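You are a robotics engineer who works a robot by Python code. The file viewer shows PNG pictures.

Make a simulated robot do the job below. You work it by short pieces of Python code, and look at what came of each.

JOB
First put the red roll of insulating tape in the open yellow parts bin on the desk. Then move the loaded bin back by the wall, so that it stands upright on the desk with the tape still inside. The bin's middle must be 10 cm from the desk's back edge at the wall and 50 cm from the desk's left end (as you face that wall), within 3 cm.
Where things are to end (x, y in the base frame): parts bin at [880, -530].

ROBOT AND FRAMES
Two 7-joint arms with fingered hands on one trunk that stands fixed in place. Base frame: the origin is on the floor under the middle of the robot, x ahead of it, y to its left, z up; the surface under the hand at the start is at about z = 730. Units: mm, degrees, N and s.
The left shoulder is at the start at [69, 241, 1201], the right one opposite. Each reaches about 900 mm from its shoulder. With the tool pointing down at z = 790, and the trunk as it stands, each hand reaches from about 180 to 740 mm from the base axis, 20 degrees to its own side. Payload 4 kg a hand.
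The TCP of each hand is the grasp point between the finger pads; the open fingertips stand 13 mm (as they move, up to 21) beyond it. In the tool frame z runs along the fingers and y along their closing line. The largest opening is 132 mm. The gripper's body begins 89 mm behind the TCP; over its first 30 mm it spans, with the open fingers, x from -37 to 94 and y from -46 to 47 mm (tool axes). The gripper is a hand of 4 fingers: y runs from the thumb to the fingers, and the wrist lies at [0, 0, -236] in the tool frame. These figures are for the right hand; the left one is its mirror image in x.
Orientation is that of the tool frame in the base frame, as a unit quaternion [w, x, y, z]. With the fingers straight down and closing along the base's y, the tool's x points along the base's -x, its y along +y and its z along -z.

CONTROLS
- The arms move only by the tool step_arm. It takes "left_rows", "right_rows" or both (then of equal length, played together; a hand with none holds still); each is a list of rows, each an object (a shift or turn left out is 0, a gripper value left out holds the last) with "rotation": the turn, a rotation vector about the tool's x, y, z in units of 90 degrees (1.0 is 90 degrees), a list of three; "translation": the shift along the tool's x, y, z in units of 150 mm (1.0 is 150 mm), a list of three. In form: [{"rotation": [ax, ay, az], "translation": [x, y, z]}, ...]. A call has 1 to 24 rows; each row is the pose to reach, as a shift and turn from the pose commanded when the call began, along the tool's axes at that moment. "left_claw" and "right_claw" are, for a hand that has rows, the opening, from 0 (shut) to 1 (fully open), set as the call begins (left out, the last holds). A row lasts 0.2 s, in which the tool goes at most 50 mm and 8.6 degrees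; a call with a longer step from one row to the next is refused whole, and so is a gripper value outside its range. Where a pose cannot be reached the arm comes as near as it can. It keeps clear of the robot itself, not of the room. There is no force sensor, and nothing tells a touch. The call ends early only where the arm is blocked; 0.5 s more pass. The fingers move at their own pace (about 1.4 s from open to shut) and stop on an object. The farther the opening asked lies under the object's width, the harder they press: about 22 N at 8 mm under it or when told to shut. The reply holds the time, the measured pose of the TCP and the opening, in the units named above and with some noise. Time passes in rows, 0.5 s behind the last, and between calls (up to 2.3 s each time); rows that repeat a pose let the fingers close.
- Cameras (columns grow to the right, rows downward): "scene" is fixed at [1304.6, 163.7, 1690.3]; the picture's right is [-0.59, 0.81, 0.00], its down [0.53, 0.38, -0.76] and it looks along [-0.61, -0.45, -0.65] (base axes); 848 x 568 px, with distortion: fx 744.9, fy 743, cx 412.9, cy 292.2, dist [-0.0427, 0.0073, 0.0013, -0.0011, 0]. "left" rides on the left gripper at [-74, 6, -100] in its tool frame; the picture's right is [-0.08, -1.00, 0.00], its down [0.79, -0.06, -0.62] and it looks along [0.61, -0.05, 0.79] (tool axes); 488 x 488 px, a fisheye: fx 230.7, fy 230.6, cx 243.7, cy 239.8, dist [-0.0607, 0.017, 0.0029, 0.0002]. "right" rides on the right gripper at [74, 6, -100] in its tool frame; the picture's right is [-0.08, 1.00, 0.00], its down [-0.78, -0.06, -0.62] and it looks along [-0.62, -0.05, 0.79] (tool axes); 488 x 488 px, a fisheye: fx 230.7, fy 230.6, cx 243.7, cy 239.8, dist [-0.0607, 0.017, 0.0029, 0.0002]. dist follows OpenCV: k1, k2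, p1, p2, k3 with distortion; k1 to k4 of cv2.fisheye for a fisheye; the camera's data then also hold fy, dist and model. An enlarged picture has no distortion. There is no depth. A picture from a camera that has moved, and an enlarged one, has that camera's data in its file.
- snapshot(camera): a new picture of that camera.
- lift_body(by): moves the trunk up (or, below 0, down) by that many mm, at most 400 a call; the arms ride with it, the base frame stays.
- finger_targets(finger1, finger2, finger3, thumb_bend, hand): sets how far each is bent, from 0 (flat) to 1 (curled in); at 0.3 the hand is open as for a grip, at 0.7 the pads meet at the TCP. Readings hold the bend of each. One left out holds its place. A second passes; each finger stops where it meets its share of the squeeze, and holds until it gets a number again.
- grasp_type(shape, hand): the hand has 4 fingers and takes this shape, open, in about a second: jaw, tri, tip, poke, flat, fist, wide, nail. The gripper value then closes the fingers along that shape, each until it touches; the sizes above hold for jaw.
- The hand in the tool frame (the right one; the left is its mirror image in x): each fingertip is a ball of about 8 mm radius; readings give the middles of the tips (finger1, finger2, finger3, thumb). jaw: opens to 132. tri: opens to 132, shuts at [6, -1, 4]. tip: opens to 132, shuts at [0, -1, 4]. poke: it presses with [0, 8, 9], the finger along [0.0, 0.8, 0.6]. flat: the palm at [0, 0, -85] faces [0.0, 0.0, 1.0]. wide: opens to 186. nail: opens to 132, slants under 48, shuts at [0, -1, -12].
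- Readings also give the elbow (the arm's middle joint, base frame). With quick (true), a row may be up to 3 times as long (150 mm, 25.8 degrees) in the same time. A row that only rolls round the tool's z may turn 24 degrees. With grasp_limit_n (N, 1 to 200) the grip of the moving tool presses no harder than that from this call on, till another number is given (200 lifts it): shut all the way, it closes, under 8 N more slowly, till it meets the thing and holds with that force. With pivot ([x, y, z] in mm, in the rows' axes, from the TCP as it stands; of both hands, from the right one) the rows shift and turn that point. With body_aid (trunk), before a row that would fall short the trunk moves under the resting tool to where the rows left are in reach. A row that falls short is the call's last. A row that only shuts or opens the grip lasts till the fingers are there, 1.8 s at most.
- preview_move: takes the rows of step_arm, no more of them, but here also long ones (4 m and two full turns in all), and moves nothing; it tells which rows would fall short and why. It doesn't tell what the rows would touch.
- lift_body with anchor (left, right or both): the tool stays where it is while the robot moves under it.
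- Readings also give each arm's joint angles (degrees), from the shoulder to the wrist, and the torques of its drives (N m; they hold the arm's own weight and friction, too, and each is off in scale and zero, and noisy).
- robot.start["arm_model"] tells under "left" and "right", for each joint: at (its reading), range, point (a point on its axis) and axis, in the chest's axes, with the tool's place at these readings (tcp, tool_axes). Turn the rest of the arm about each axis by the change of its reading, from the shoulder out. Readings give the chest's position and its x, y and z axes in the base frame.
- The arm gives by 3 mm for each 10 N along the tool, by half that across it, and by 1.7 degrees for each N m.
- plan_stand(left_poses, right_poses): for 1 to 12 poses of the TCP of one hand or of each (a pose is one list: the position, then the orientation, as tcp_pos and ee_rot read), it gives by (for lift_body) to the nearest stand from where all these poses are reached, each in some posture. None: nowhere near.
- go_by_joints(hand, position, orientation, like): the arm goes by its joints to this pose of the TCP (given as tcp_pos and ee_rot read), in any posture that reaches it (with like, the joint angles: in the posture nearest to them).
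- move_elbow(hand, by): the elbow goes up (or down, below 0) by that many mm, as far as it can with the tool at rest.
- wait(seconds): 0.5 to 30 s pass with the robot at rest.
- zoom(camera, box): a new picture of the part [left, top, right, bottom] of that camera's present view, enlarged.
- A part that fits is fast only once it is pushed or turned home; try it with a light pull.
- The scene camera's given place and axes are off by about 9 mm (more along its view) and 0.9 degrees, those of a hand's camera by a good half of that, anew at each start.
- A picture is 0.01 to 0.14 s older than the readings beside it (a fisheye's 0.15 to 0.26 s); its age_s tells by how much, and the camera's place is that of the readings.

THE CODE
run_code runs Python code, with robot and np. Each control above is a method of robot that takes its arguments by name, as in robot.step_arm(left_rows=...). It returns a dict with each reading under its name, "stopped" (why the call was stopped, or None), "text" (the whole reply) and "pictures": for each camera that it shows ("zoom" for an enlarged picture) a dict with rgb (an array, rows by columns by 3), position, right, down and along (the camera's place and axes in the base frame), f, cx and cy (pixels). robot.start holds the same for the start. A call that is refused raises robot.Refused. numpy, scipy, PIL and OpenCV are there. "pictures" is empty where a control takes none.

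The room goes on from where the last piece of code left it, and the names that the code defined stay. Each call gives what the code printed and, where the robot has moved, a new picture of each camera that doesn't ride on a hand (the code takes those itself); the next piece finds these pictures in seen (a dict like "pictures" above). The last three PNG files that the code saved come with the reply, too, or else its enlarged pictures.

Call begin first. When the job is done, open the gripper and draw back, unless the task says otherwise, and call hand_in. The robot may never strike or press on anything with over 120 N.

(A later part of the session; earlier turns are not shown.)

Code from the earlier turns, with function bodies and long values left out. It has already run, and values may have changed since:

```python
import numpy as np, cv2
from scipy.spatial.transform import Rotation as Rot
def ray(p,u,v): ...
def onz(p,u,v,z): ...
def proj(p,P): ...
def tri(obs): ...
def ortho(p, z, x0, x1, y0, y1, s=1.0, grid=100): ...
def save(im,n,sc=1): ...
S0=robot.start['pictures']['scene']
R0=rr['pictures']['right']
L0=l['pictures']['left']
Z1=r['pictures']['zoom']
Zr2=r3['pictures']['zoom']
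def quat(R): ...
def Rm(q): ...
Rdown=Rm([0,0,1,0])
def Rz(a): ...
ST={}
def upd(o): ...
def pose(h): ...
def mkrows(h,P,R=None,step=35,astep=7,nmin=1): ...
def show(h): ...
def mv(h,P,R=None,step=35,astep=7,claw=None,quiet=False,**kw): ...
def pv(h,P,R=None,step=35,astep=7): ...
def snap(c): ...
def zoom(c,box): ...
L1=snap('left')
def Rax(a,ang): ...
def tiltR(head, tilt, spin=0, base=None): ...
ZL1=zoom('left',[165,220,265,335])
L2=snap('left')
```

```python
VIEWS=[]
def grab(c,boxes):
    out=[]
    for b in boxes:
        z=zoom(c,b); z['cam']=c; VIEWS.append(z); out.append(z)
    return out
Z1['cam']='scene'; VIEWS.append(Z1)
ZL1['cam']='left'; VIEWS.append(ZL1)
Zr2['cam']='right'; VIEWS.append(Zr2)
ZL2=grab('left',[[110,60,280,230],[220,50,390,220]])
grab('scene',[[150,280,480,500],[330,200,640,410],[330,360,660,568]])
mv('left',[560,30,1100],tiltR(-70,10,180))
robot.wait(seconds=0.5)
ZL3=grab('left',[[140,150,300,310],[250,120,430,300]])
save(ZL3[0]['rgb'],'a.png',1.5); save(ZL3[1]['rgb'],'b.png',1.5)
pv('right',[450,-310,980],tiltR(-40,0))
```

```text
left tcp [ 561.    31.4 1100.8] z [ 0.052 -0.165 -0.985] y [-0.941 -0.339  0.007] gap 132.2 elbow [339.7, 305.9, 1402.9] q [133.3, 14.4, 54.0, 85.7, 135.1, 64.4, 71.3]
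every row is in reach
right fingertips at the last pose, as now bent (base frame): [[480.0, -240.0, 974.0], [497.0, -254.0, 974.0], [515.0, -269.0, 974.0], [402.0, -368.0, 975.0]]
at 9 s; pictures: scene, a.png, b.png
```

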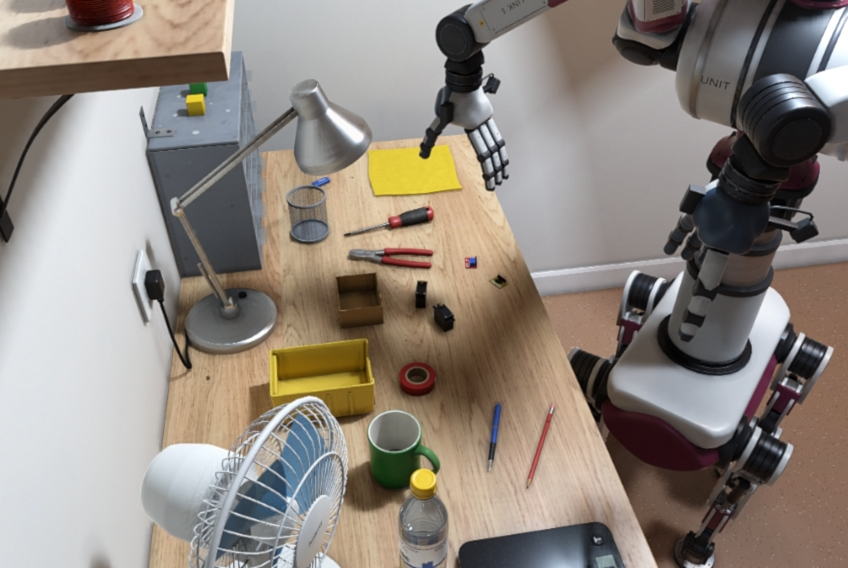

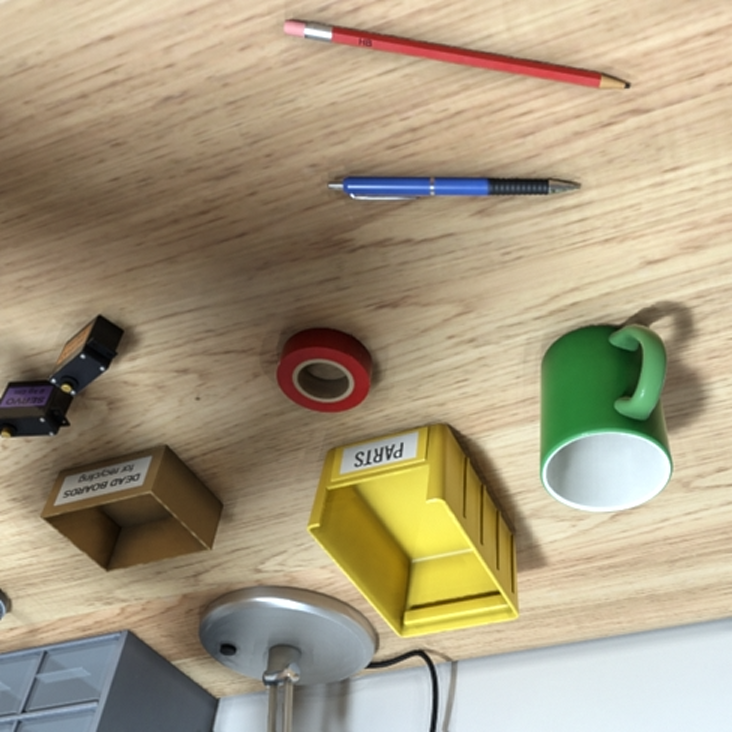

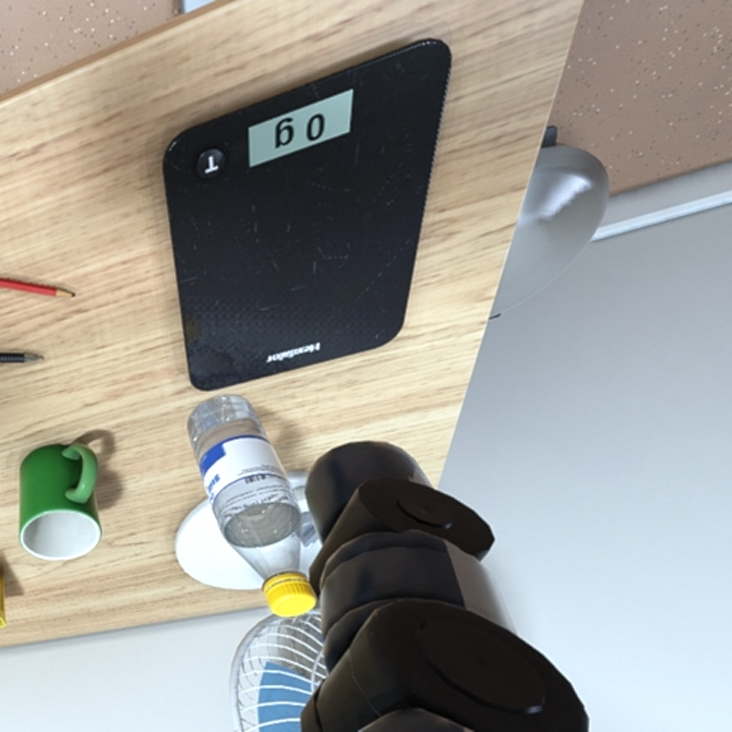

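```python
mv('left',[480,200,1120],tiltR(-70,10,180))
ZR0=grab('right',[[150,130,340,320]])
mv('right',[420,-300,1000],tiltR(-10,0))
robot.wait(seconds=0.5)
ZR1=grab('right',[[140,140,330,330]])
mv('right',[500,-260,960],tiltR(-45,0))
robot.wait(seconds=0.5)
R2=snap('right')
ZR2=grab('right',[[150,150,340,340]])
save(R2['rgb'],'r.png',2); save(ZR1[0]['rgb'],'a.png',2); save(ZR2[0]['rgb'],'b.png',2)
```

```text
left tcp [ 479.4  201.1 1118.4] z [ 0.061 -0.16  -0.985] y [-0.939 -0.343 -0.003] gap 132.2 elbow [242.3, 457.1, 1407.7] q [148.6, 42.6, 45.3, 111.4, 128.0, 67.1, 68.0]
right tcp [ 421.7 -299.4  999.7] z [-0.002 -0.002 -1.   ] y [ 0.173  0.985 -0.002] gap 131.8 elbow [266.9, -151.2, 1471.3] q [153.0, -16.9, -22.2, 125.2, -136.7, 38.1, 51.7]
right tcp [ 497.5 -260.9  960.5] z [-0.005  0.004 -1.   ] y [ 0.709  0.705 -0.   ] gap 131.8 elbow [311.9, -154.3, 1430.2] q [142.5, -16.3, -16.9, 109.7, -140.7, 38.7, 100.0]
at 15 s; pictures: scene, r.png, a.png, b.png
```

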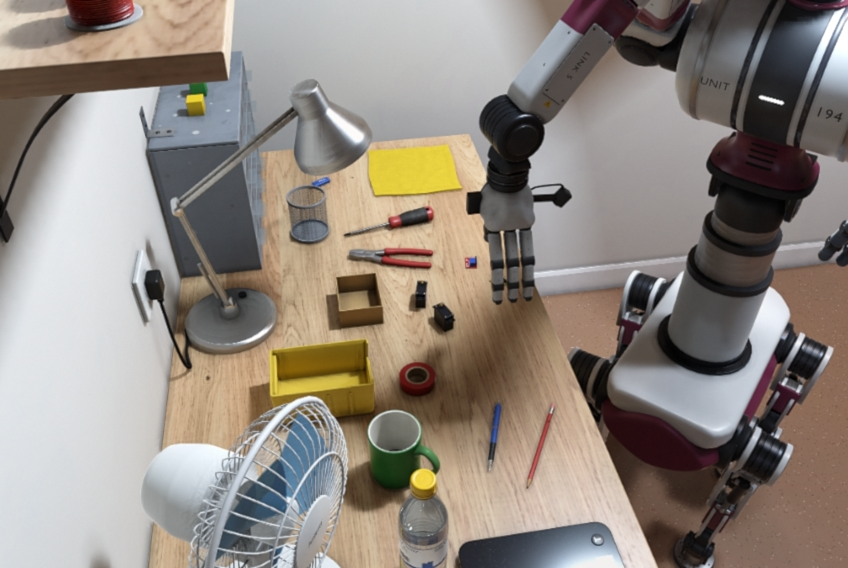

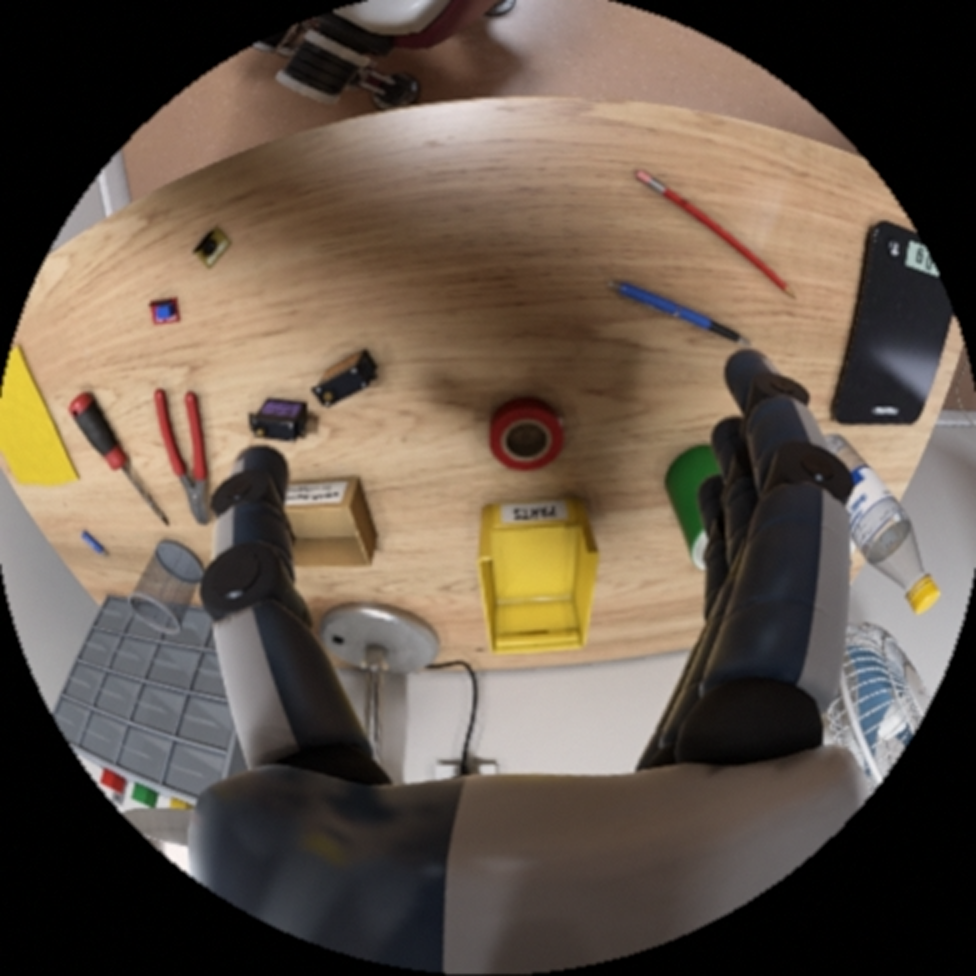

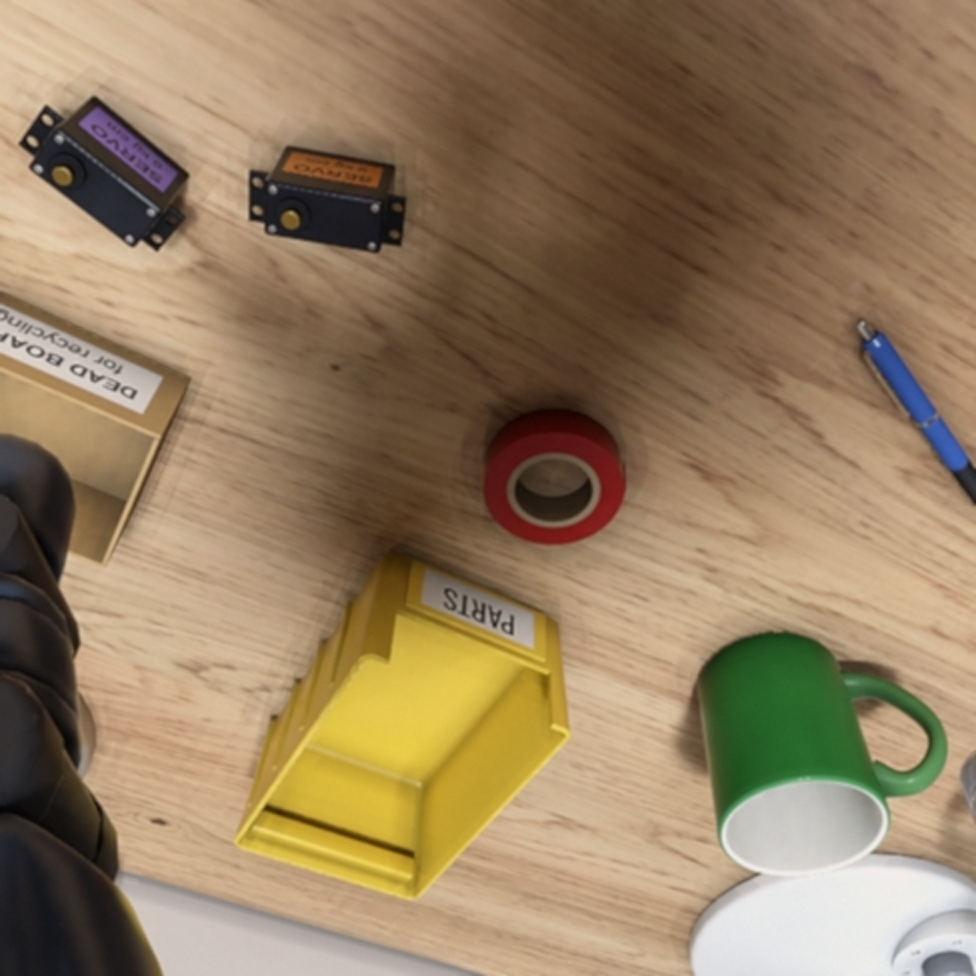

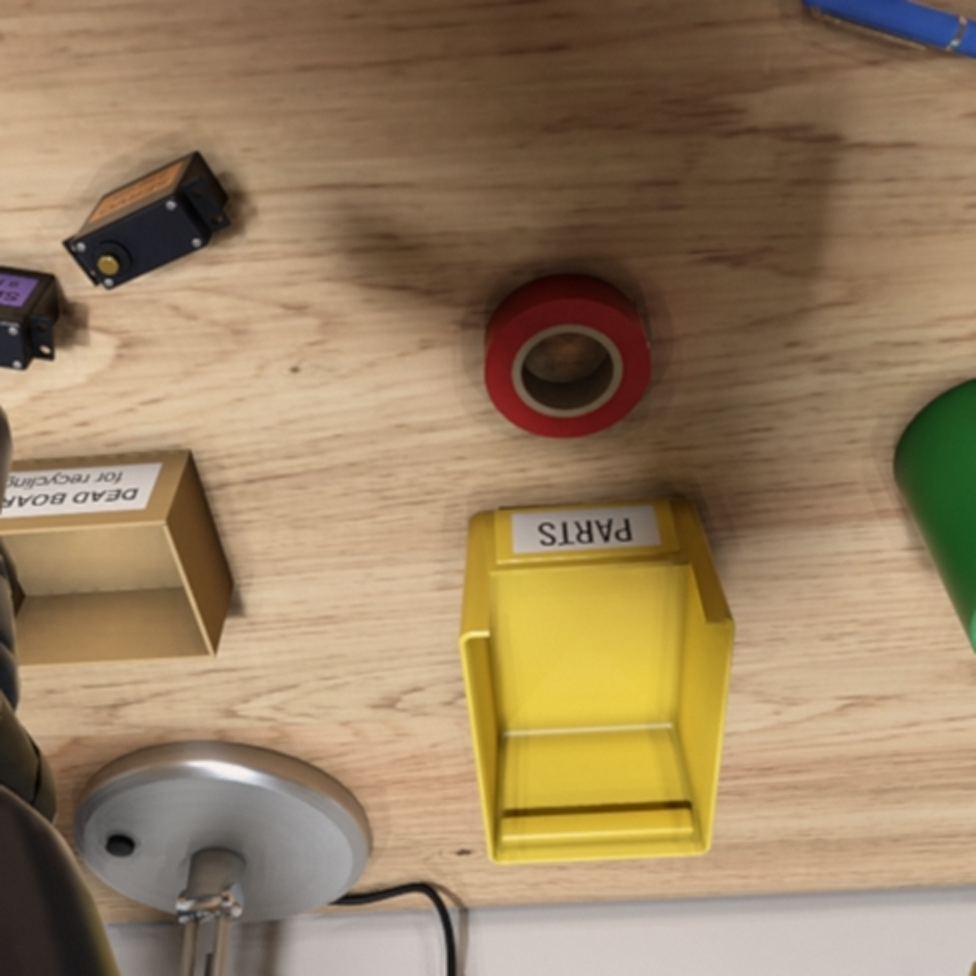

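```python
from scipy.optimize import least_squares
def camR(p): return np.stack([p['right'],p['down'],p['along']],1)
CAL={'left':np.zeros(6),'right':np.zeros(6),'scene':np.zeros(6)}
def corr(p,c=None,extra=None):
    cam=p.get('cam')
    c=CAL[cam] if c is None else c
    if extra is not None: c=c+extra
    R=camR(p); U,_,Vt=np.linalg.svd(R); R=U@Vt
    R2_=R@Rot.from_rotvec(c[3:],degrees=True).as_matrix()
    q=dict(p); q['position']=np.array(p['position'])+R@c[:3]; q['right'],q['down'],q['along']=R2_.T
    return q
def onzv(p,uv,z):
    d=np.stack([(uv[:,0]-p['cx'])/p['f'],(uv[:,1]-p['cy'])/p['f'],np.ones(len(uv))],1)@camR(p).T
    return p['position']+d*((z-p['position'][2])/d[:,2])[:,None]
X0,X1,Y0,Y1=250,1150,-850,250
def orthog(p,z):
    xs=np.arange(X1,X0,-1.); ys=np.arange(Y1,Y0,-1.)
    X,Y=np.meshgrid(xs,ys,indexing='ij'); P=np.stack([X,Y,np.full_like(X,z)],-1)
    uv=proj(p,P).astype(np.float32)
    im=cv2.remap(p['rgb'],uv[...,0],uv[...,1],cv2.INTER_LINEAR).astype(np.float32)
    H,W=p['rgb'].shape[:2]
    ok=(uv[...,0]>2)&(uv[...,0]<W-3)&(uv[...,1]>2)&(uv[...,1]<H-3)&((P-p['position'])@p['along']>0)
    r_,g_,b_=im[...,0]+1,im[...,1]+1,im[...,2]+1
    wood=(r_>g_*1.02)&(g_>b_*1.05)&(b_/r_>0.42)&(g_/r_>0.62)&(r_>70)
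    m=cv2.erode((ok&wood).astype(np.uint8),np.ones((5,5)))
    g=np.log(im.mean(2)+5); g=cv2.GaussianBlur(g,(0,0),1.0)-cv2.GaussianBlur(g,(0,0),5)
    return g*m,m,uv
def match(views,z,search,thr=0.6,hw=24):
    O=[orthog(corr(v),z) for v in views]; M=[]
    for i in range(len(views)):
        for j in range(i+1,len(views)):
            if np.linalg.norm(views[i]['position']-views[j]['position'])<3: continue
            gi,mi,ui=O[i]; gj,mj,uj=O[j]
            for a in range(hw+search,gi.shape[0]-hw-search,30):
                for b in range(hw+search,gi.shape[1]-hw-search,30):
                    if mi[a-hw:a+hw+1,b-hw:b+hw+1].mean()<0.97 or mj[a-hw:a+hw+1,b-hw:b+hw+1].mean()<0.8: continue
                    T=gi[a-hw:a+hw+1,b-hw:b+hw+1]; Sx=gj[a-hw-search:a+hw+search+1,b-hw-search:b+hw+search+1]
                    c=cv2.matchTemplate(Sx,T,cv2.TM_CCOEFF_NORMED); k=np.unravel_index(c.argmax(),c.shape)
                    if c.max()<thr or min(k)==0 or max(k)==2*search: continue
                    c2=c.copy(); c2[max(0,k[0]-5):k[0]+6,max(0,k[1]-5):k[1]+6]=-1
                    if c2.max()>c.max()-0.08: continue
                    M.append((i,j,*ui[a,b],*uj[a+k[0]-search,b+k[1]-search]))
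    return np.array(M)
def BA(views,M,z0=730):
    cams=['left','right','scene']
    keys=[]; kid=[]
    for v in views:
        k=tuple(np.round(v['position']/3))
        if k not in keys: keys.append(k)
        kid.append(keys.index(k))
    def unpack(x): return x[0],{c:x[1+6*i:7+6*i] for i,c in enumerate(cams)},x[19:].reshape(-1,6)
    I=M[:,0].astype(int);J=M[:,1].astype(int)
    def res(x):
        z,C,E=unpack(x); A=np.zeros((len(M),3));B=A.copy()
        for n,v in enumerate(views):
            q=corr(v,C[v['cam']],E[kid[n]] if v['cam']!='scene' else None)
            if (I==n).any(): A[I==n]=onzv(q,M[I==n,2:4],z)
            if (J==n).any(): B[J==n]=onzv(q,M[J==n,4:6],z)
        d=(A-B)[:,:2]; nrm=np.linalg.norm(d,axis=1,keepdims=True)
        d=d*np.sqrt(np.log1p((nrm/1.5)**2))/np.maximum(nrm,1e-6)
        pr=[[(z-z0)/10]]+[C[c]/(np.array([3.5]*3+[.35]*3) if c!='scene' else np.array([6,6,12,.6,.6,.6])) for c in cams]+[(E/np.array([.7]*3+[.15]*3)).ravel()]
        res.n=nrm.ravel()
        return np.concatenate([d.ravel()]+pr)
    x0=np.concatenate([[z0]]+[CAL[c] for c in cams]+[np.zeros(6*len(keys))])
    s=least_squares(res,x0,max_nfev=60); res(s.x)
    z,C,E=unpack(s.x); print('z',round(z,1),'n',len(M),'med',np.median(res.n).round(2),'inl',(res.n<2).mean().round(2))
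    for c in cams: CAL[c]=C[c].copy(); print(c,C[c].round(2))
    print(E.round(2))
    return z
import time; t=time.time()
M=match(VIEWS,730,35); print(len(M),time.time()-t)
from collections import Counter
print(Counter((VIEWS[int(m[0])]['cam'],VIEWS[int(m[1])]['cam']) for m in M))
ZD=BA(VIEWS,M); print(time.time()-t)
```

```text
1632 5.0015504360198975
Counter({('left', 'right'): 506, ('left', 'left'): 325, ('scene', 'right'): 226, ('right', 'right'): 193, ('scene', 'left'): 157, ('left', 'scene'): 117, ('right', 'left'): 96, ('right', 'scene'): 12})
z 731.4 n 1632 med 0.54 inl 0.96
left [ 0.04  3.35 17.4   0.3   0.21 -0.39]
right [-3.13  0.38 -3.36 -0.7   0.17  0.12]
scene [ 0.94  1.06 -0.18 -0.48 -0.34  0.39]
[[-0.   -0.   -0.    0.    0.    0.  ]
 [-0.29  0.07  0.06  0.08  0.01 -0.06]
 [ 0.04  0.55  0.18 -0.05  0.05  0.01]
 [ 0.06  0.83  0.42 -0.14  0.02 -0.  ]
 [ 0.24 -0.76  0.21  0.12  0.02 -0.  ]
 [ 0.59  0.19 -0.82 -0.11  0.04  0.01]
 [-0.13 -0.49  0.47  0.01 -0.01 -0.02]
 [-0.62 -0.23  0.03  0.01 -0.05  0.02]]
8.338039875030518
at 15 s; pictures: none, as the robot has not moved
```

```python
M=match(VIEWS,ZD,6); ZD=BA(VIEWS,M,ZD)
for p,c in ((S0,'scene'),(R0,'right'),(R2,'right'),(L0,'left'),(L1,'left'),(L2,'left')): p['cam']=c
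a,b,c_,d=corr(ZR1[0]),corr(ZR2[0]),corr(ZL1),corr(Z1)
def T(*o):
    X,e=tri(o); print(X.round(1),e); return X
h=lambda u,v:(u/2-.25,v/2-.25)
print('tape top'); TP=T((a,*h(554,490)),(b,*h(567,370)),(c_,*h(362,189)),(d,604.5,238))
print('front right top'); FR=T((a,*h(362,656)),(b,*h(463,636)),(c_,*h(243,514)),(d,446,125))
print('front left top'); FL=T((a,*h(569,732)),(b,*h(733,625)),(c_,*h(570,493)),(d,468,262))
print('back right top'); BR=T((a,*h(237,843)),(b,*h(491,861)),(c_,*h(358,806)),(d,141,160))
print('back left top'); BL=T((a,*h(414,896)),(b,*h(708,853)),(c_,*h(635,794)),(d,143,304))
print('lip R'); T((a,*h(396,613)),(b,*h(490,573)),(c_,*h(298,434)))
print('lip L'); T((a,*h(549,673)),(b,*h(690,565)),(c_,*h(542,417)))
C0=(FR+FL+BR+BL)/4; ax=(BR+BL-FR-FL)/2
print(C0,np.linalg.norm(ax),np.degrees(np.arctan2(ax[1],ax[0])),np.linalg.norm(FR-FL),np.linalg.norm(BR-BL))
print('tape dia',np.linalg.norm(onz(b,*h(485,366),TP[2])-onz(b,*h(650,366),TP[2])))
save(ortho(corr(L2),ZD,400,1400,-900,350,0.8),'o1.png')
save(ortho(corr(S0),ZD,400,1400,-900,350,0.8),'o2.png')
```

```text
z 731.6 n 1595 med 0.48 inl 0.97
left [-0.12  3.31 17.27  0.29  0.19 -0.41]
right [-3.47  0.25 -3.72 -0.7   0.18  0.1 ]
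scene [ 1.21  0.28  0.1  -0.5  -0.35  0.36]
[[ 0.    0.   -0.   -0.    0.   -0.  ]
 [-0.29 -0.02  0.24  0.07 -0.   -0.05]
 [ 0.11  0.56  0.31 -0.05  0.04 -0.01]
 [-0.06  0.79  0.43 -0.14  0.03 -0.01]
 [ 0.34 -0.63  0.03  0.12  0.   -0.02]
 [ 0.53  0.23 -1.07 -0.09  0.05  0.02]
 [-0.13 -0.32  0.35  0.03 -0.01 -0.01]
 [-0.64 -0.47  0.25 -0.02 -0.05  0.02]]
tape top
[ 607.3 -343.4  750.9] [0.2, 0.7, 0.3, 0.4]
front right top
[ 631.6 -431.9  806.4] [2.0, 0.9, 0.6, 1.7]
front left top
[ 702.6 -359.7  807.3] [1.3, 1.2, 0.7, 0.6]
back right top
[ 745.  -544.8  806.4] [0.4, 0.3, 0.8, 0.4]
back left top
[ 816.9 -473.4  806.4] [1.4, 1.2, 0.8, 0.1]
lip R
[ 639.9 -425.   773.6] [0.7, 1.0, 0.4]
lip L
[ 695.3 -367.6  774.9] [0.4, 1.0, 0.7]
[ 724.00781602 -452.45459242  806.62116319] 160.56727501139605 -44.85584625926227 101.30817026271517 101.29199073054156
tape dia 60.89458597115388
at 15 s; pictures: o1.png, o2.png
```

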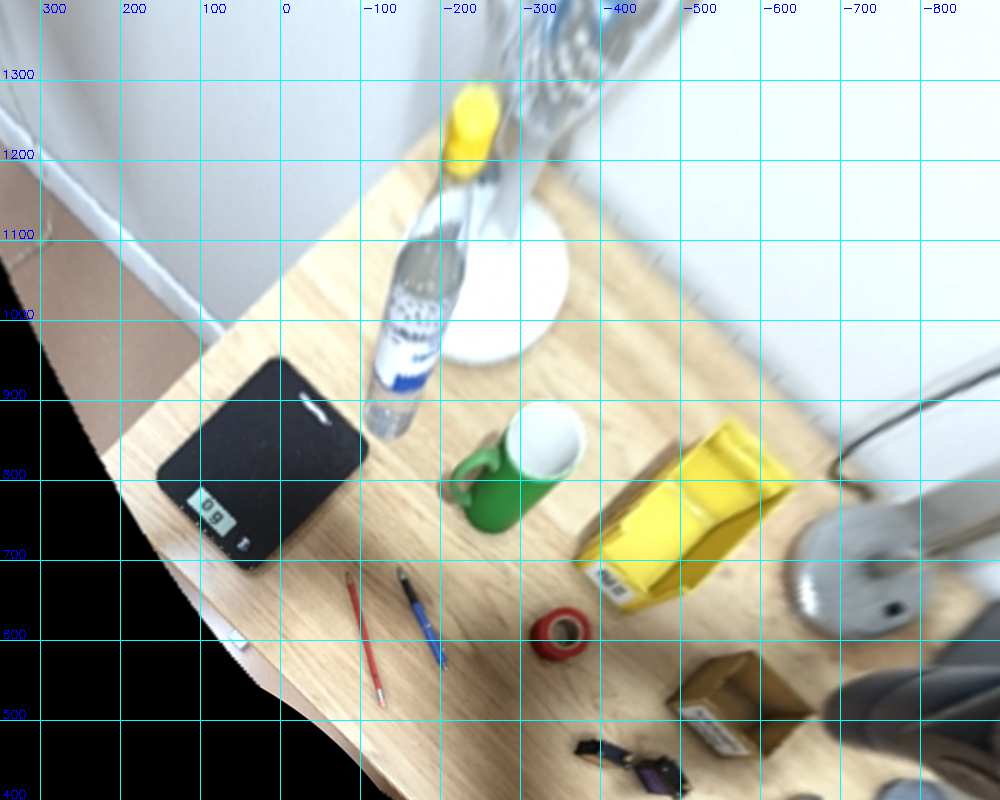

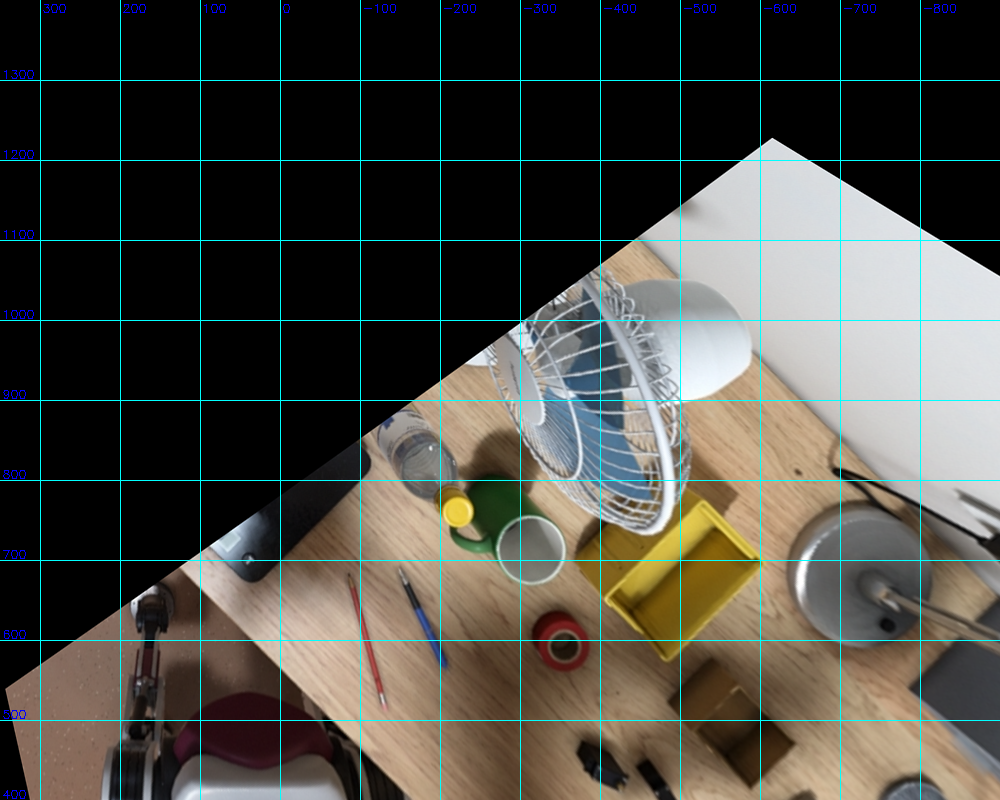

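```python
V=np.array([1,-1,0])/2**.5; U=np.array([1,1,0])/2**.5   # V to the wall, U to the left
Zv=np.array([0,0,1.])
BC=np.array([724,-452.5,0]); TG=np.array([877,-532,0.])
def ps(P,R): return robot.plan_stand(right_poses=[list(map(float,P))+list(map(float,quat(R)))])['text']
print('tape',ps([607,-343,745],tiltR(-45,0)))
for dv in (0,-15):
  for hd in (45,-135):
    print('drop',dv,hd,ps(BC+dv*V+748*Zv,tiltR(hd,0)))
for dv in (0,-30,-60):
  for t in (15,30,45,60):
    print('place',dv,t,ps(TG+dv*V+785*Zv,tiltR(-45,t)))
for k in ['time_s','trunk travel left (down, up)','chest position','chest axes']: print(k,ST[k])
```

```text
tape by: -100.0
drop 0 45 by: -200.0
drop 0 -135 by: -200.0
drop -15 45 by: -200.0
drop -15 -135 by: -200.0
place 0 15 by: None
place 0 30 by: -200.0
place 0 45 by: -200.0
place 0 60 by: -200.0
place -30 15 by: None
place -30 30 by: -200.0
place -30 45 by: -200.0
place -30 60 by: -200.0
place -60 15 by: -200.0
place -60 30 by: -200.0
place -60 45 by: -200.0
place -60 60 by: -200.0
time_s 14.5
trunk travel left (down, up) [-214.0, 137.0]
chest position [49.4, -0.1, 1204.6]
chest axes [[0.9973, 0.0, -0.0728], [0.0, 1.0, 0.0], [0.0728, 0.0, 0.9973]]
at 15 s; pictures: scene
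```

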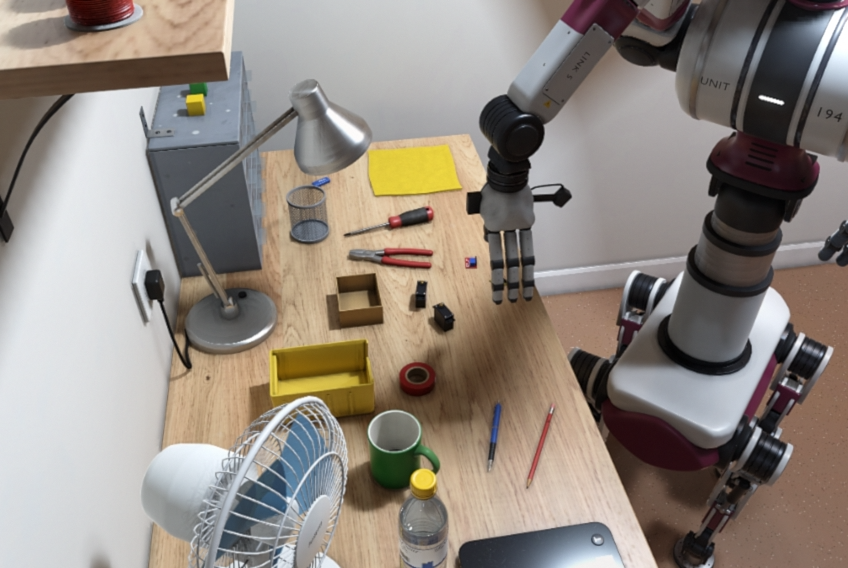

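```python
o=upd(robot.lift_body(by=-120,anchor='right')); print(o['text'])
```

```text
time_s: 16.1
left_tcp_pos: [478.8, 198.9, 1105.5]
left_ee_rot: [0.046, 0.817, -0.571, 0.07]
left_finger_gap: 132.2
left_shape: jaw
left_bend: [0.3, 0.3, 0.3, 0.3]
left_fingertips: [[-23.0, 73.5, 4.5], [0.2, 74.0, 4.8], [22.3, 74.3, 5.8], [0.4, -76.5, 3.9]]
left_joint angles: [150.6, 42.8, 45.5, 112.3, 128.2, 67.4, 68.8]
left_joint torques: [13.73, -4.58, 5.89, -2.61, 0.05, -0.05, -0.04]
left_elbow: [243.6, 458.5, 1399.1]
right_tcp_pos: [497.4, -260.9, 960.7]
right_ee_rot: [-0.002, 0.383, 0.924, 0.002]
right_finger_gap: 131.8
right_shape: jaw
right_bend: [0.3, 0.3, 0.3, 0.3]
right_fingertips: [[23.1, 74.1, 5.5], [0.0, 73.9, 5.6], [-22.8, 73.3, 5.5], [0.4, -75.2, 3.8]]
right_joint angles: [146.4, -16.4, -16.8, 111.3, -141.6, 39.5, 100.2]
right_joint torques: [14.35, 2.16, -1.87, -4.08, -0.03, 0.27, 0.21]
right_elbow: [304.0, -151.0, 1427.4]
right hand out of reach, approached as far as the arm can: row 1
trunk travel left (down, up): [-201.0, 151.0]
chest position: [54.7, -0.0, 1189.1]
chest axes: [[0.9955, 0.0, -0.0952], [0.0, 1.0, 0.0], [0.0952, 0.0, 0.9955]]
at 16 s; pictures: scene
```

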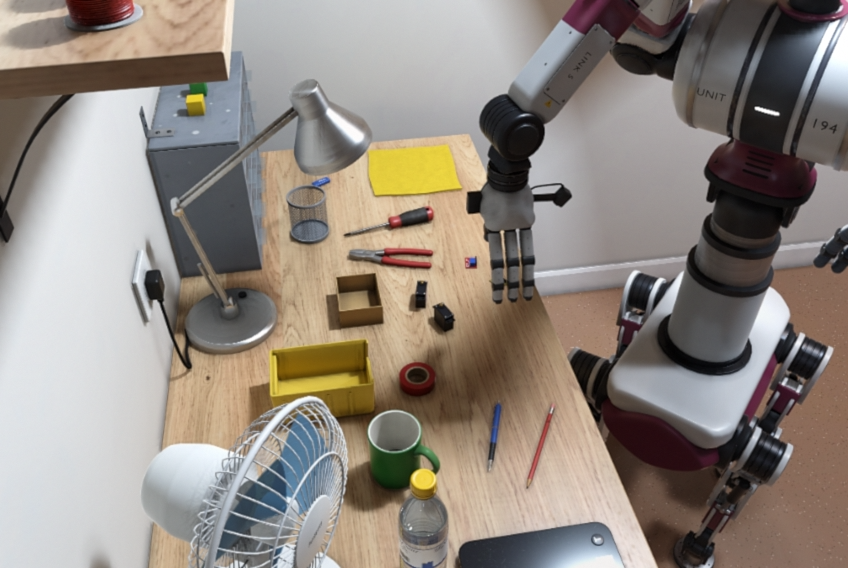

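```python
mv('right',[590,-325,930],tiltR(-45,0))
o=upd(robot.move_elbow(hand='right',by=-30)); show('right'); print(o['stopped'])
o=upd(robot.lift_body(by=-60)); show('right'); show('left'); print(o['stopped'],ST['trunk travel left (down, up)'],ST['chest position'],ST['chest axes'])
```

```text
right tcp [ 589.6 -324.6  930.6] z [ 0.003 -0.003 -1.   ] y [ 0.707  0.707 -0.   ] gap 131.8 elbow [372.6, -200.4, 1362.8] q [130.7, -8.7, -24.8, 86.8, -145.3, 47.6, 101.9]
right tcp [ 590.7 -325.4  929.8] z [ 0.003 -0.003 -1.   ] y [ 0.707  0.707 -0.   ] gap 131.8 elbow [374.0, -159.2, 1336.2] q [127.1, -16.6, -35.8, 87.4, -130.1, 54.0, 92.6]
None
right tcp [ 589.  -327.   872.7] z [ 0.005 -0.004 -1.   ] y [0.707 0.707 0.   ] gap 131.8 elbow [396.8, -172.7, 1305.0] q [140.4, -14.8, -30.3, 96.2, -133.7, 47.5, 91.2]
left tcp [ 479.1  198.3 1047.7] z [ 0.064 -0.159 -0.985] y [-0.939 -0.344 -0.005] gap 132.2 elbow [258.3, 468.1, 1337.7] q [163.1, 45.6, 44.8, 119.1, 128.2, 67.3, 72.3]
None [-141.0, 211.0] [89.3, -0.6, 1130.6] [[0.9729, 0.0001, -0.2312], [0.0, 1.0, 0.0002], [0.2312, -0.0002, 0.9729]]
at 20 s; pictures: scene
```

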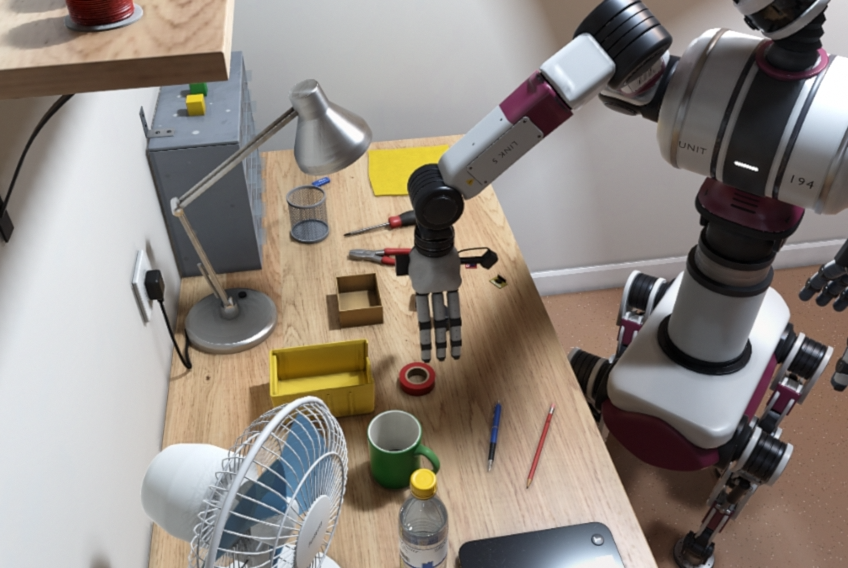

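```python
pv('left',[480,330,950],tiltR(-70,0,180))
mv('left',[480,330,950],tiltR(-70,0,180))
pv('right',[607,-343,745],tiltR(-45,0))
ZR3=grab('right',[[150,150,340,340]]); save(ZR3[0]['rgb'],'a.png',2)
```

```text
every row is in reach
left fingertips at the last pose, as now bent (base frame): [[404.0, 327.0, 943.0], [412.0, 306.0, 943.0], [419.0, 284.0, 943.0], [553.0, 357.0, 944.0]]
left tcp [482.5 330.9 950.2] z [ 0.002 -0.004 -1.   ] y [-0.94  -0.341 -0.001] gap 132.3 elbow [246.1, 535.3, 1242.1] q [153.9, 62.3, 41.1, 119.5, 107.4, 77.6, 65.8]
every row is in reach
right fingertips at the last pose, as now bent (base frame): [[644.0, -274.0, 740.0], [660.0, -291.0, 740.0], [677.0, -307.0, 740.0], [555.0, -396.0, 741.0]]
at 21 s; pictures: scene, a.png
```

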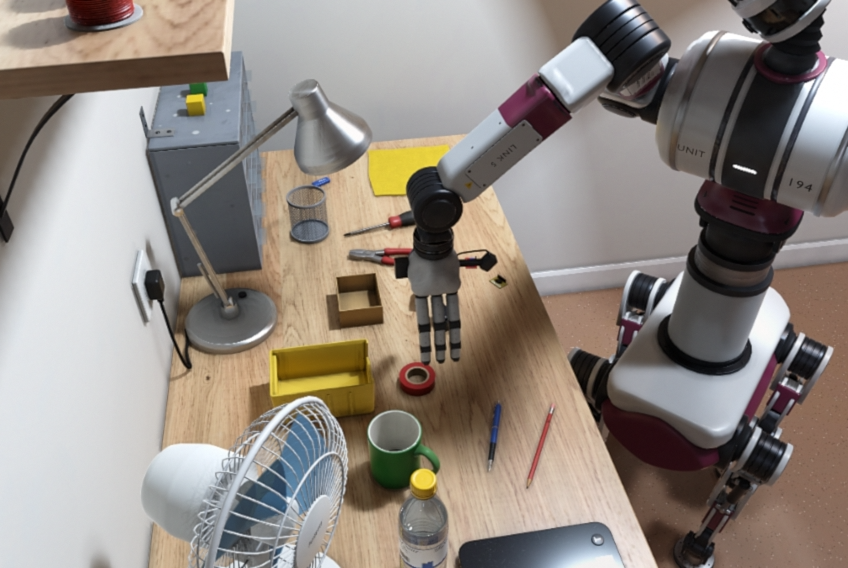

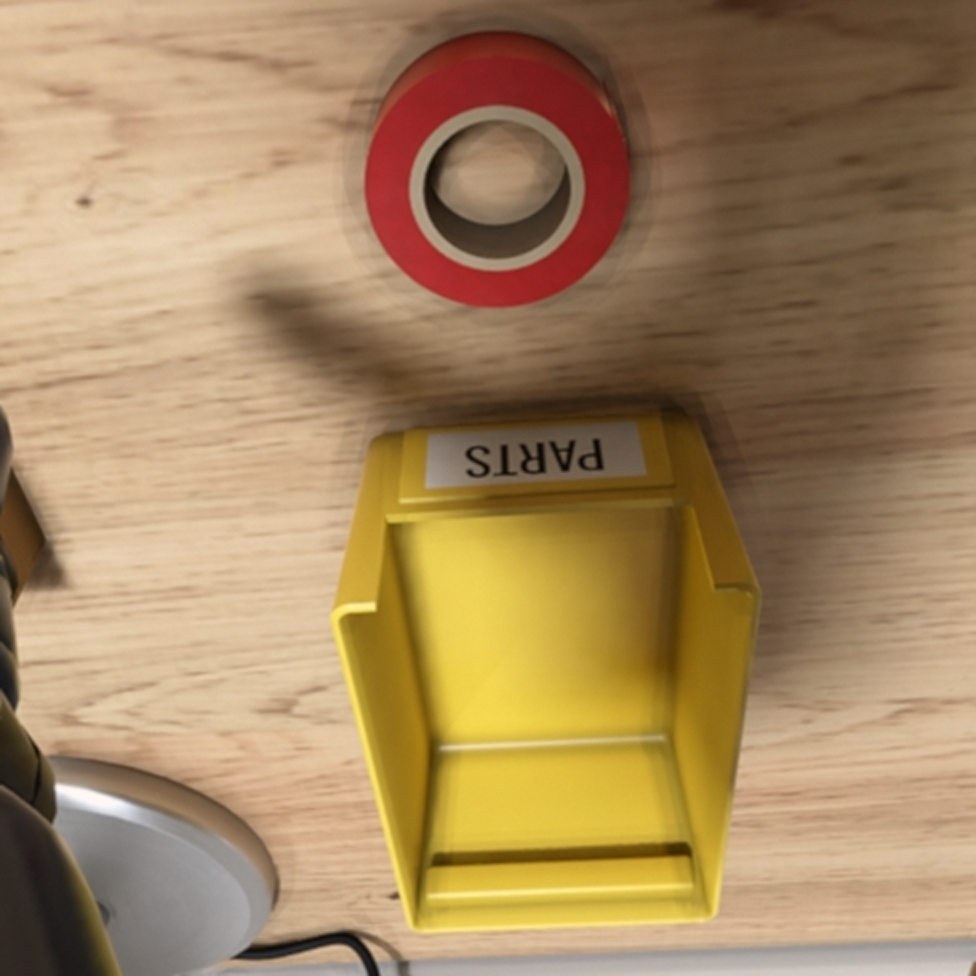

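```python
def grip(h,g,n=1,**kw):
    o=upd(robot.step_arm(**{h+'_rows':[{'translation':[0,0,0]}]*n,h+'_claw':g},**kw))
    print(g,ST[h+'_finger_gap'],ST[h+'_fingertips'],ST[h+'_bend'],o['stopped']); return o
def avg(h,n=3):
    ps_=[np.array(ST[h+'_tcp_pos'])]; qs=[Rm(ST[h+'_ee_rot'])]
    for i in range(n):
        upd(robot.wait(seconds=0.5)); ps_.append(np.array(ST[h+'_tcp_pos'])); qs.append(Rm(ST[h+'_ee_rot']))
    ST[h+'_tcp_pos']=list(np.mean(ps_,0)); ST[h+'_ee_rot']=quat(Rot.from_matrix(np.array(qs)).mean().as_matrix())
    return np.array(ps_)
q=corr(ZR3[0]); print(onz(q,*h(497,188),750.9))
mv('right',[607.3,-343.4,850],tiltR(-45,0))
mv('right',[607.3,-343.4,850],tiltR(15,0))
for g in (0.8,0.45):
    grip('right',g,3)
    z=zoom('scene',[330,180,530,400]); save(z['rgb'],'g%d.png'%(g*100),1.2)
grip('right',0.62,3)
print(avg('right'))
```

```text
[ 606.90944634 -343.04842136  750.9       ]
right tcp [ 608.7 -342.2  851.4] z [ 0.    -0.004 -1.   ] y [ 0.707  0.707 -0.003] gap 131.8 elbow [410.1, -183.0, 1284.0] q [136.4, -12.2, -31.7, 90.7, -133.8, 48.2, 91.3]
right tcp [ 609.1 -343.   847.3] z [ 0.004  0.003 -1.   ] y [-0.262  0.965  0.001] gap 131.8 elbow [411.4, -219.7, 1295.4] q [136.5, -6.3, -24.8, 89.4, -143.8, 43.6, 37.5]
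0.8 103.5 [[23.3, 60.8, 5.5], [-0.6, 61.5, 4.9], [-23.2, 60.7, 5.1], [0.0, -61.0, 3.5]] [0.38, 0.38, 0.38, 0.39] None
0.45 58.2 [[22.1, 36.6, 5.5], [-0.4, 36.8, 4.9], [-23.2, 37.1, 5.3], [-0.7, -39.7, 4.4]] [0.53, 0.53, 0.53, 0.52] None
0.62 79.6 [[22.6, 49.2, 4.8], [-0.5, 49.2, 3.9], [-23.6, 49.5, 5.2], [1.0, -51.8, 3.8]] [0.45, 0.45, 0.45, 0.46] None
[[ 605.7 -343.6  848.7]
 [ 605.7 -343.6  848.7]
 [ 605.7 -343.6  848.7]
 [ 605.7 -343.6  848.7]]
at 33 s; pictures: scene, g80.png, g45.png
```

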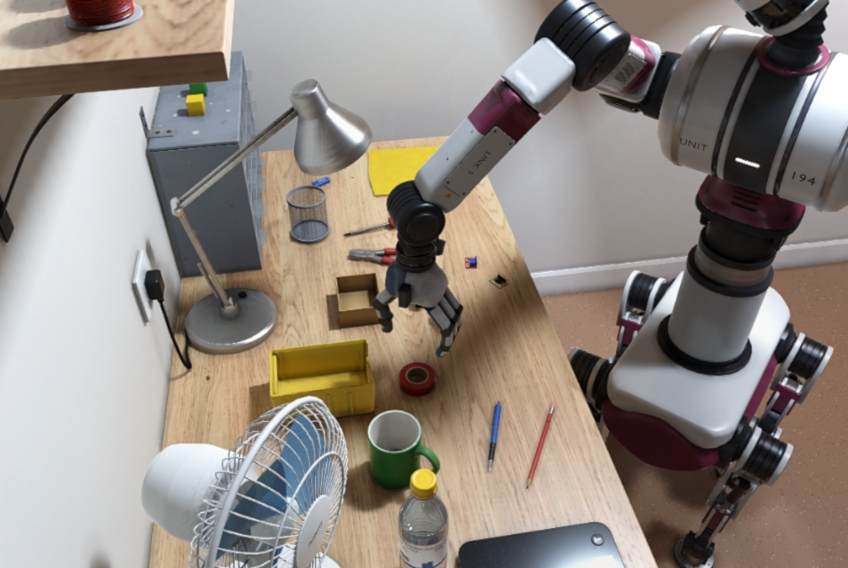

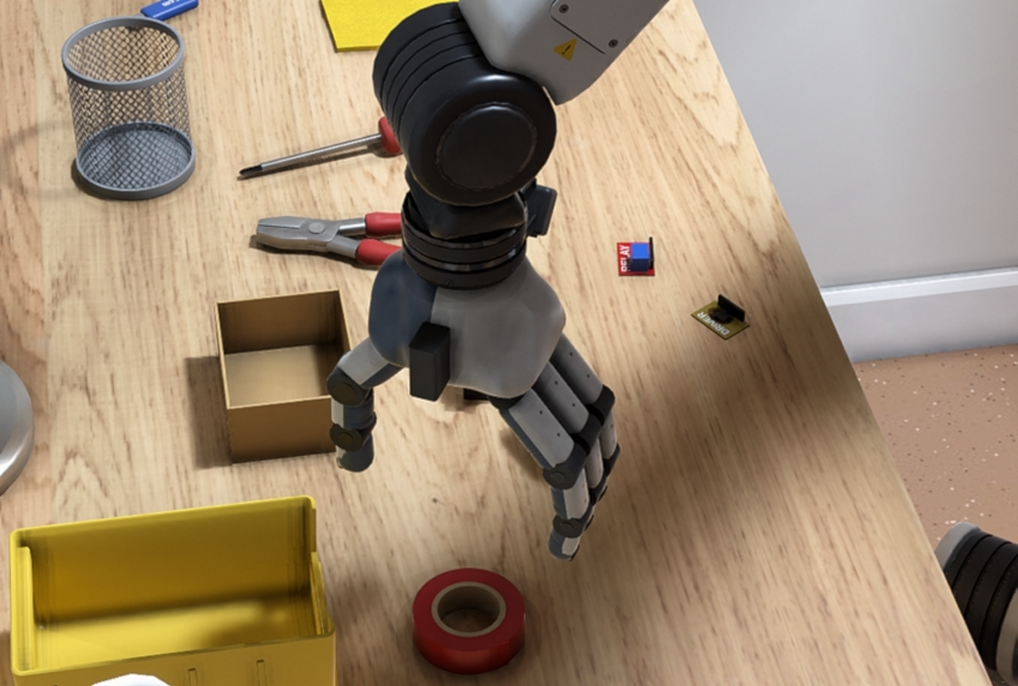

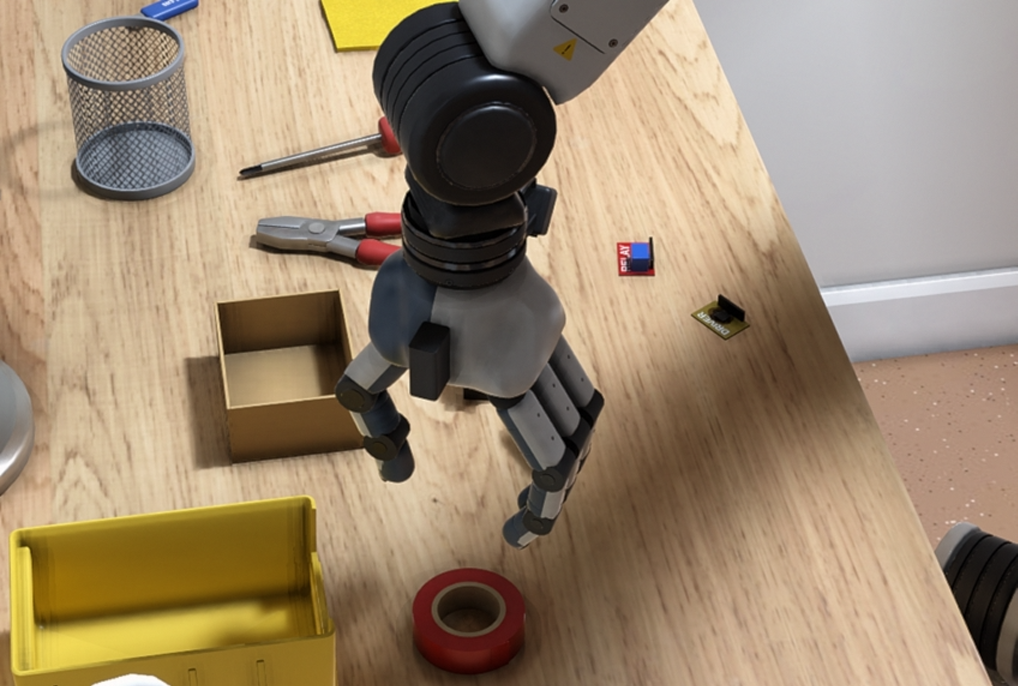

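```python
CMD={k:pose(k) for k in ('left','right')}
def cpose(h): return CMD[h]
def mkrows(h,P,R=None,step=35,astep=7,nmin=1):
    p0,R0_=CMD[h]
    if R is None: R=R0_
    t=R0_.T@(np.array(P,float)-p0); rv=Rot.from_matrix(R0_.T@R).as_rotvec(degrees=True)
    n=int(max(nmin,np.ceil(np.linalg.norm(t)/step),np.ceil(np.linalg.norm(rv)/astep)))
    return [{'translation':list(t*(i/n)/150),'rotation':list(rv*(i/n)/90)} for i in range(1,n+1)]
def blend(h,w):
    p,R=CMD[h]; pm,Rm_=pose(h)
    CMD[h]=(p+w*(pm-p),R@Rot.from_rotvec(w*Rot.from_matrix(R.T@Rm_).as_rotvec()).as_matrix())
def mv(h,P,R=None,step=35,astep=7,claw=None,quiet=False,w=0.3,**kw):
    if R is None: R=CMD[h][1]
    for it in range(6):
        rows=mkrows(h,P,R,step,astep); last=len(rows)<=24; rows=rows[:24]
        a={h+'_rows':rows}
        if claw is not None: a[h+'_claw']=claw
        o=upd(robot.step_arm(**a,**kw))
        p0,R0_=CMD[h]
        CMD[h]=(p0+R0_@np.array(rows[-1]['translation'])*150,R0_@Rot.from_rotvec(np.array(rows[-1]['rotation'])*90,degrees=True).as_matrix())
        if o['stopped'] or 'out of reach' in o['text'] or np.linalg.norm(CMD[h][0]-pose(h)[0])>8:
            print('STOPPED',o['stopped'],o['text']); blend(h,1); break
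        blend(h,w)
        if last: break
    if not quiet: show(h)
    return o
mv('right',[607.3,-343.4,850],tiltR(30,0))
grip('right',0.55,3); blend('right',.3)
z=zoom('scene',[330,220,530,400]); z['cam']='scene'; zc=corr(z)
p,R=CMD['right']
def toolplane(cam,x,s=4):
    ys=np.arange(-110,110,1/s); zs=np.arange(-150,30,1/s)
    Yy,Zz=np.meshgrid(ys,zs); P=p+np.stack([np.full_like(Yy,x),Yy,Zz],-1)@R.T
    uv=proj(cam,P).astype(np.float32); im=cv2.remap(cam['rgb'],uv[...,0],uv[...,1],cv2.INTER_CUBIC).copy()
    for y in range(-100,101,20): c=int((y+110)*s); cv2.line(im,(c,0),(c,im.shape[0]),(0,255,255),1); cv2.putText(im,str(y),(c+2,12),0,0.4,(255,0,0),1)
    for zz in range(-140,30,20): r_=int((zz+150)*s); cv2.line(im,(0,r_),(im.shape[1],r_),(0,255,255),1); cv2.putText(im,str(zz),(2,r_-2),0,0.4,(255,0,0),1)
    return im
save(toolplane(zc,0),'a.png'); save(toolplane(zc,-23),'b.png')
a,b,c_,d=corr(ZR1[0]),corr(ZR2[0]),corr(ZL1),corr(Z1); e=corr(ZR3[0])
for nm,X in (('ledge R top',T((b,*h(503,838)),(c_,*h(370,779)),(e,*h(428,897)))),('ledge L top',T((b,*h(692,833)),(c_,*h(620,766)),(e,*h(694,889)))),
   ('floor back R',T((b,*h(503,734)),(c_,*h(402,640)),(e,*h(440,748))))):
    print(nm,(X-BC)@V,(X-BC)@U,X[2])
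```

```text
right tcp [ 609.8 -344.1  850.8] z [-0.002 -0.001 -1.   ] y [-0.499  0.867  0.001] gap 79.6 elbow [409.5, -213.4, 1295.1] q [136.7, -6.6, -25.2, 88.7, -144.2, 44.7, 23.4]
0.55 71.3 [[23.2, 44.1, 4.7], [0.1, 44.3, 4.9], [-22.0, 44.6, 4.6], [-0.4, -44.9, 2.8]] [0.48, 0.48, 0.48, 0.49] None
[ 741.8 -533.5  801.5] [1.0, 1.3, 0.6]
[ 809.3 -473.6  799.3] [0.1, 0.2, 0.2]
[ 743.7 -532.7  741.5] [0.3, 0.5, 0.3]
ledge R top 69.92209614060727 -44.68917289161787 801.4708624739254
ledge L top 75.19737528860547 45.38963128716077 799.2670850830871
floor back R 70.60127671393047 -42.78607581219581 741.4867519727991
at 35 s; pictures: scene, a.png, b.png
```

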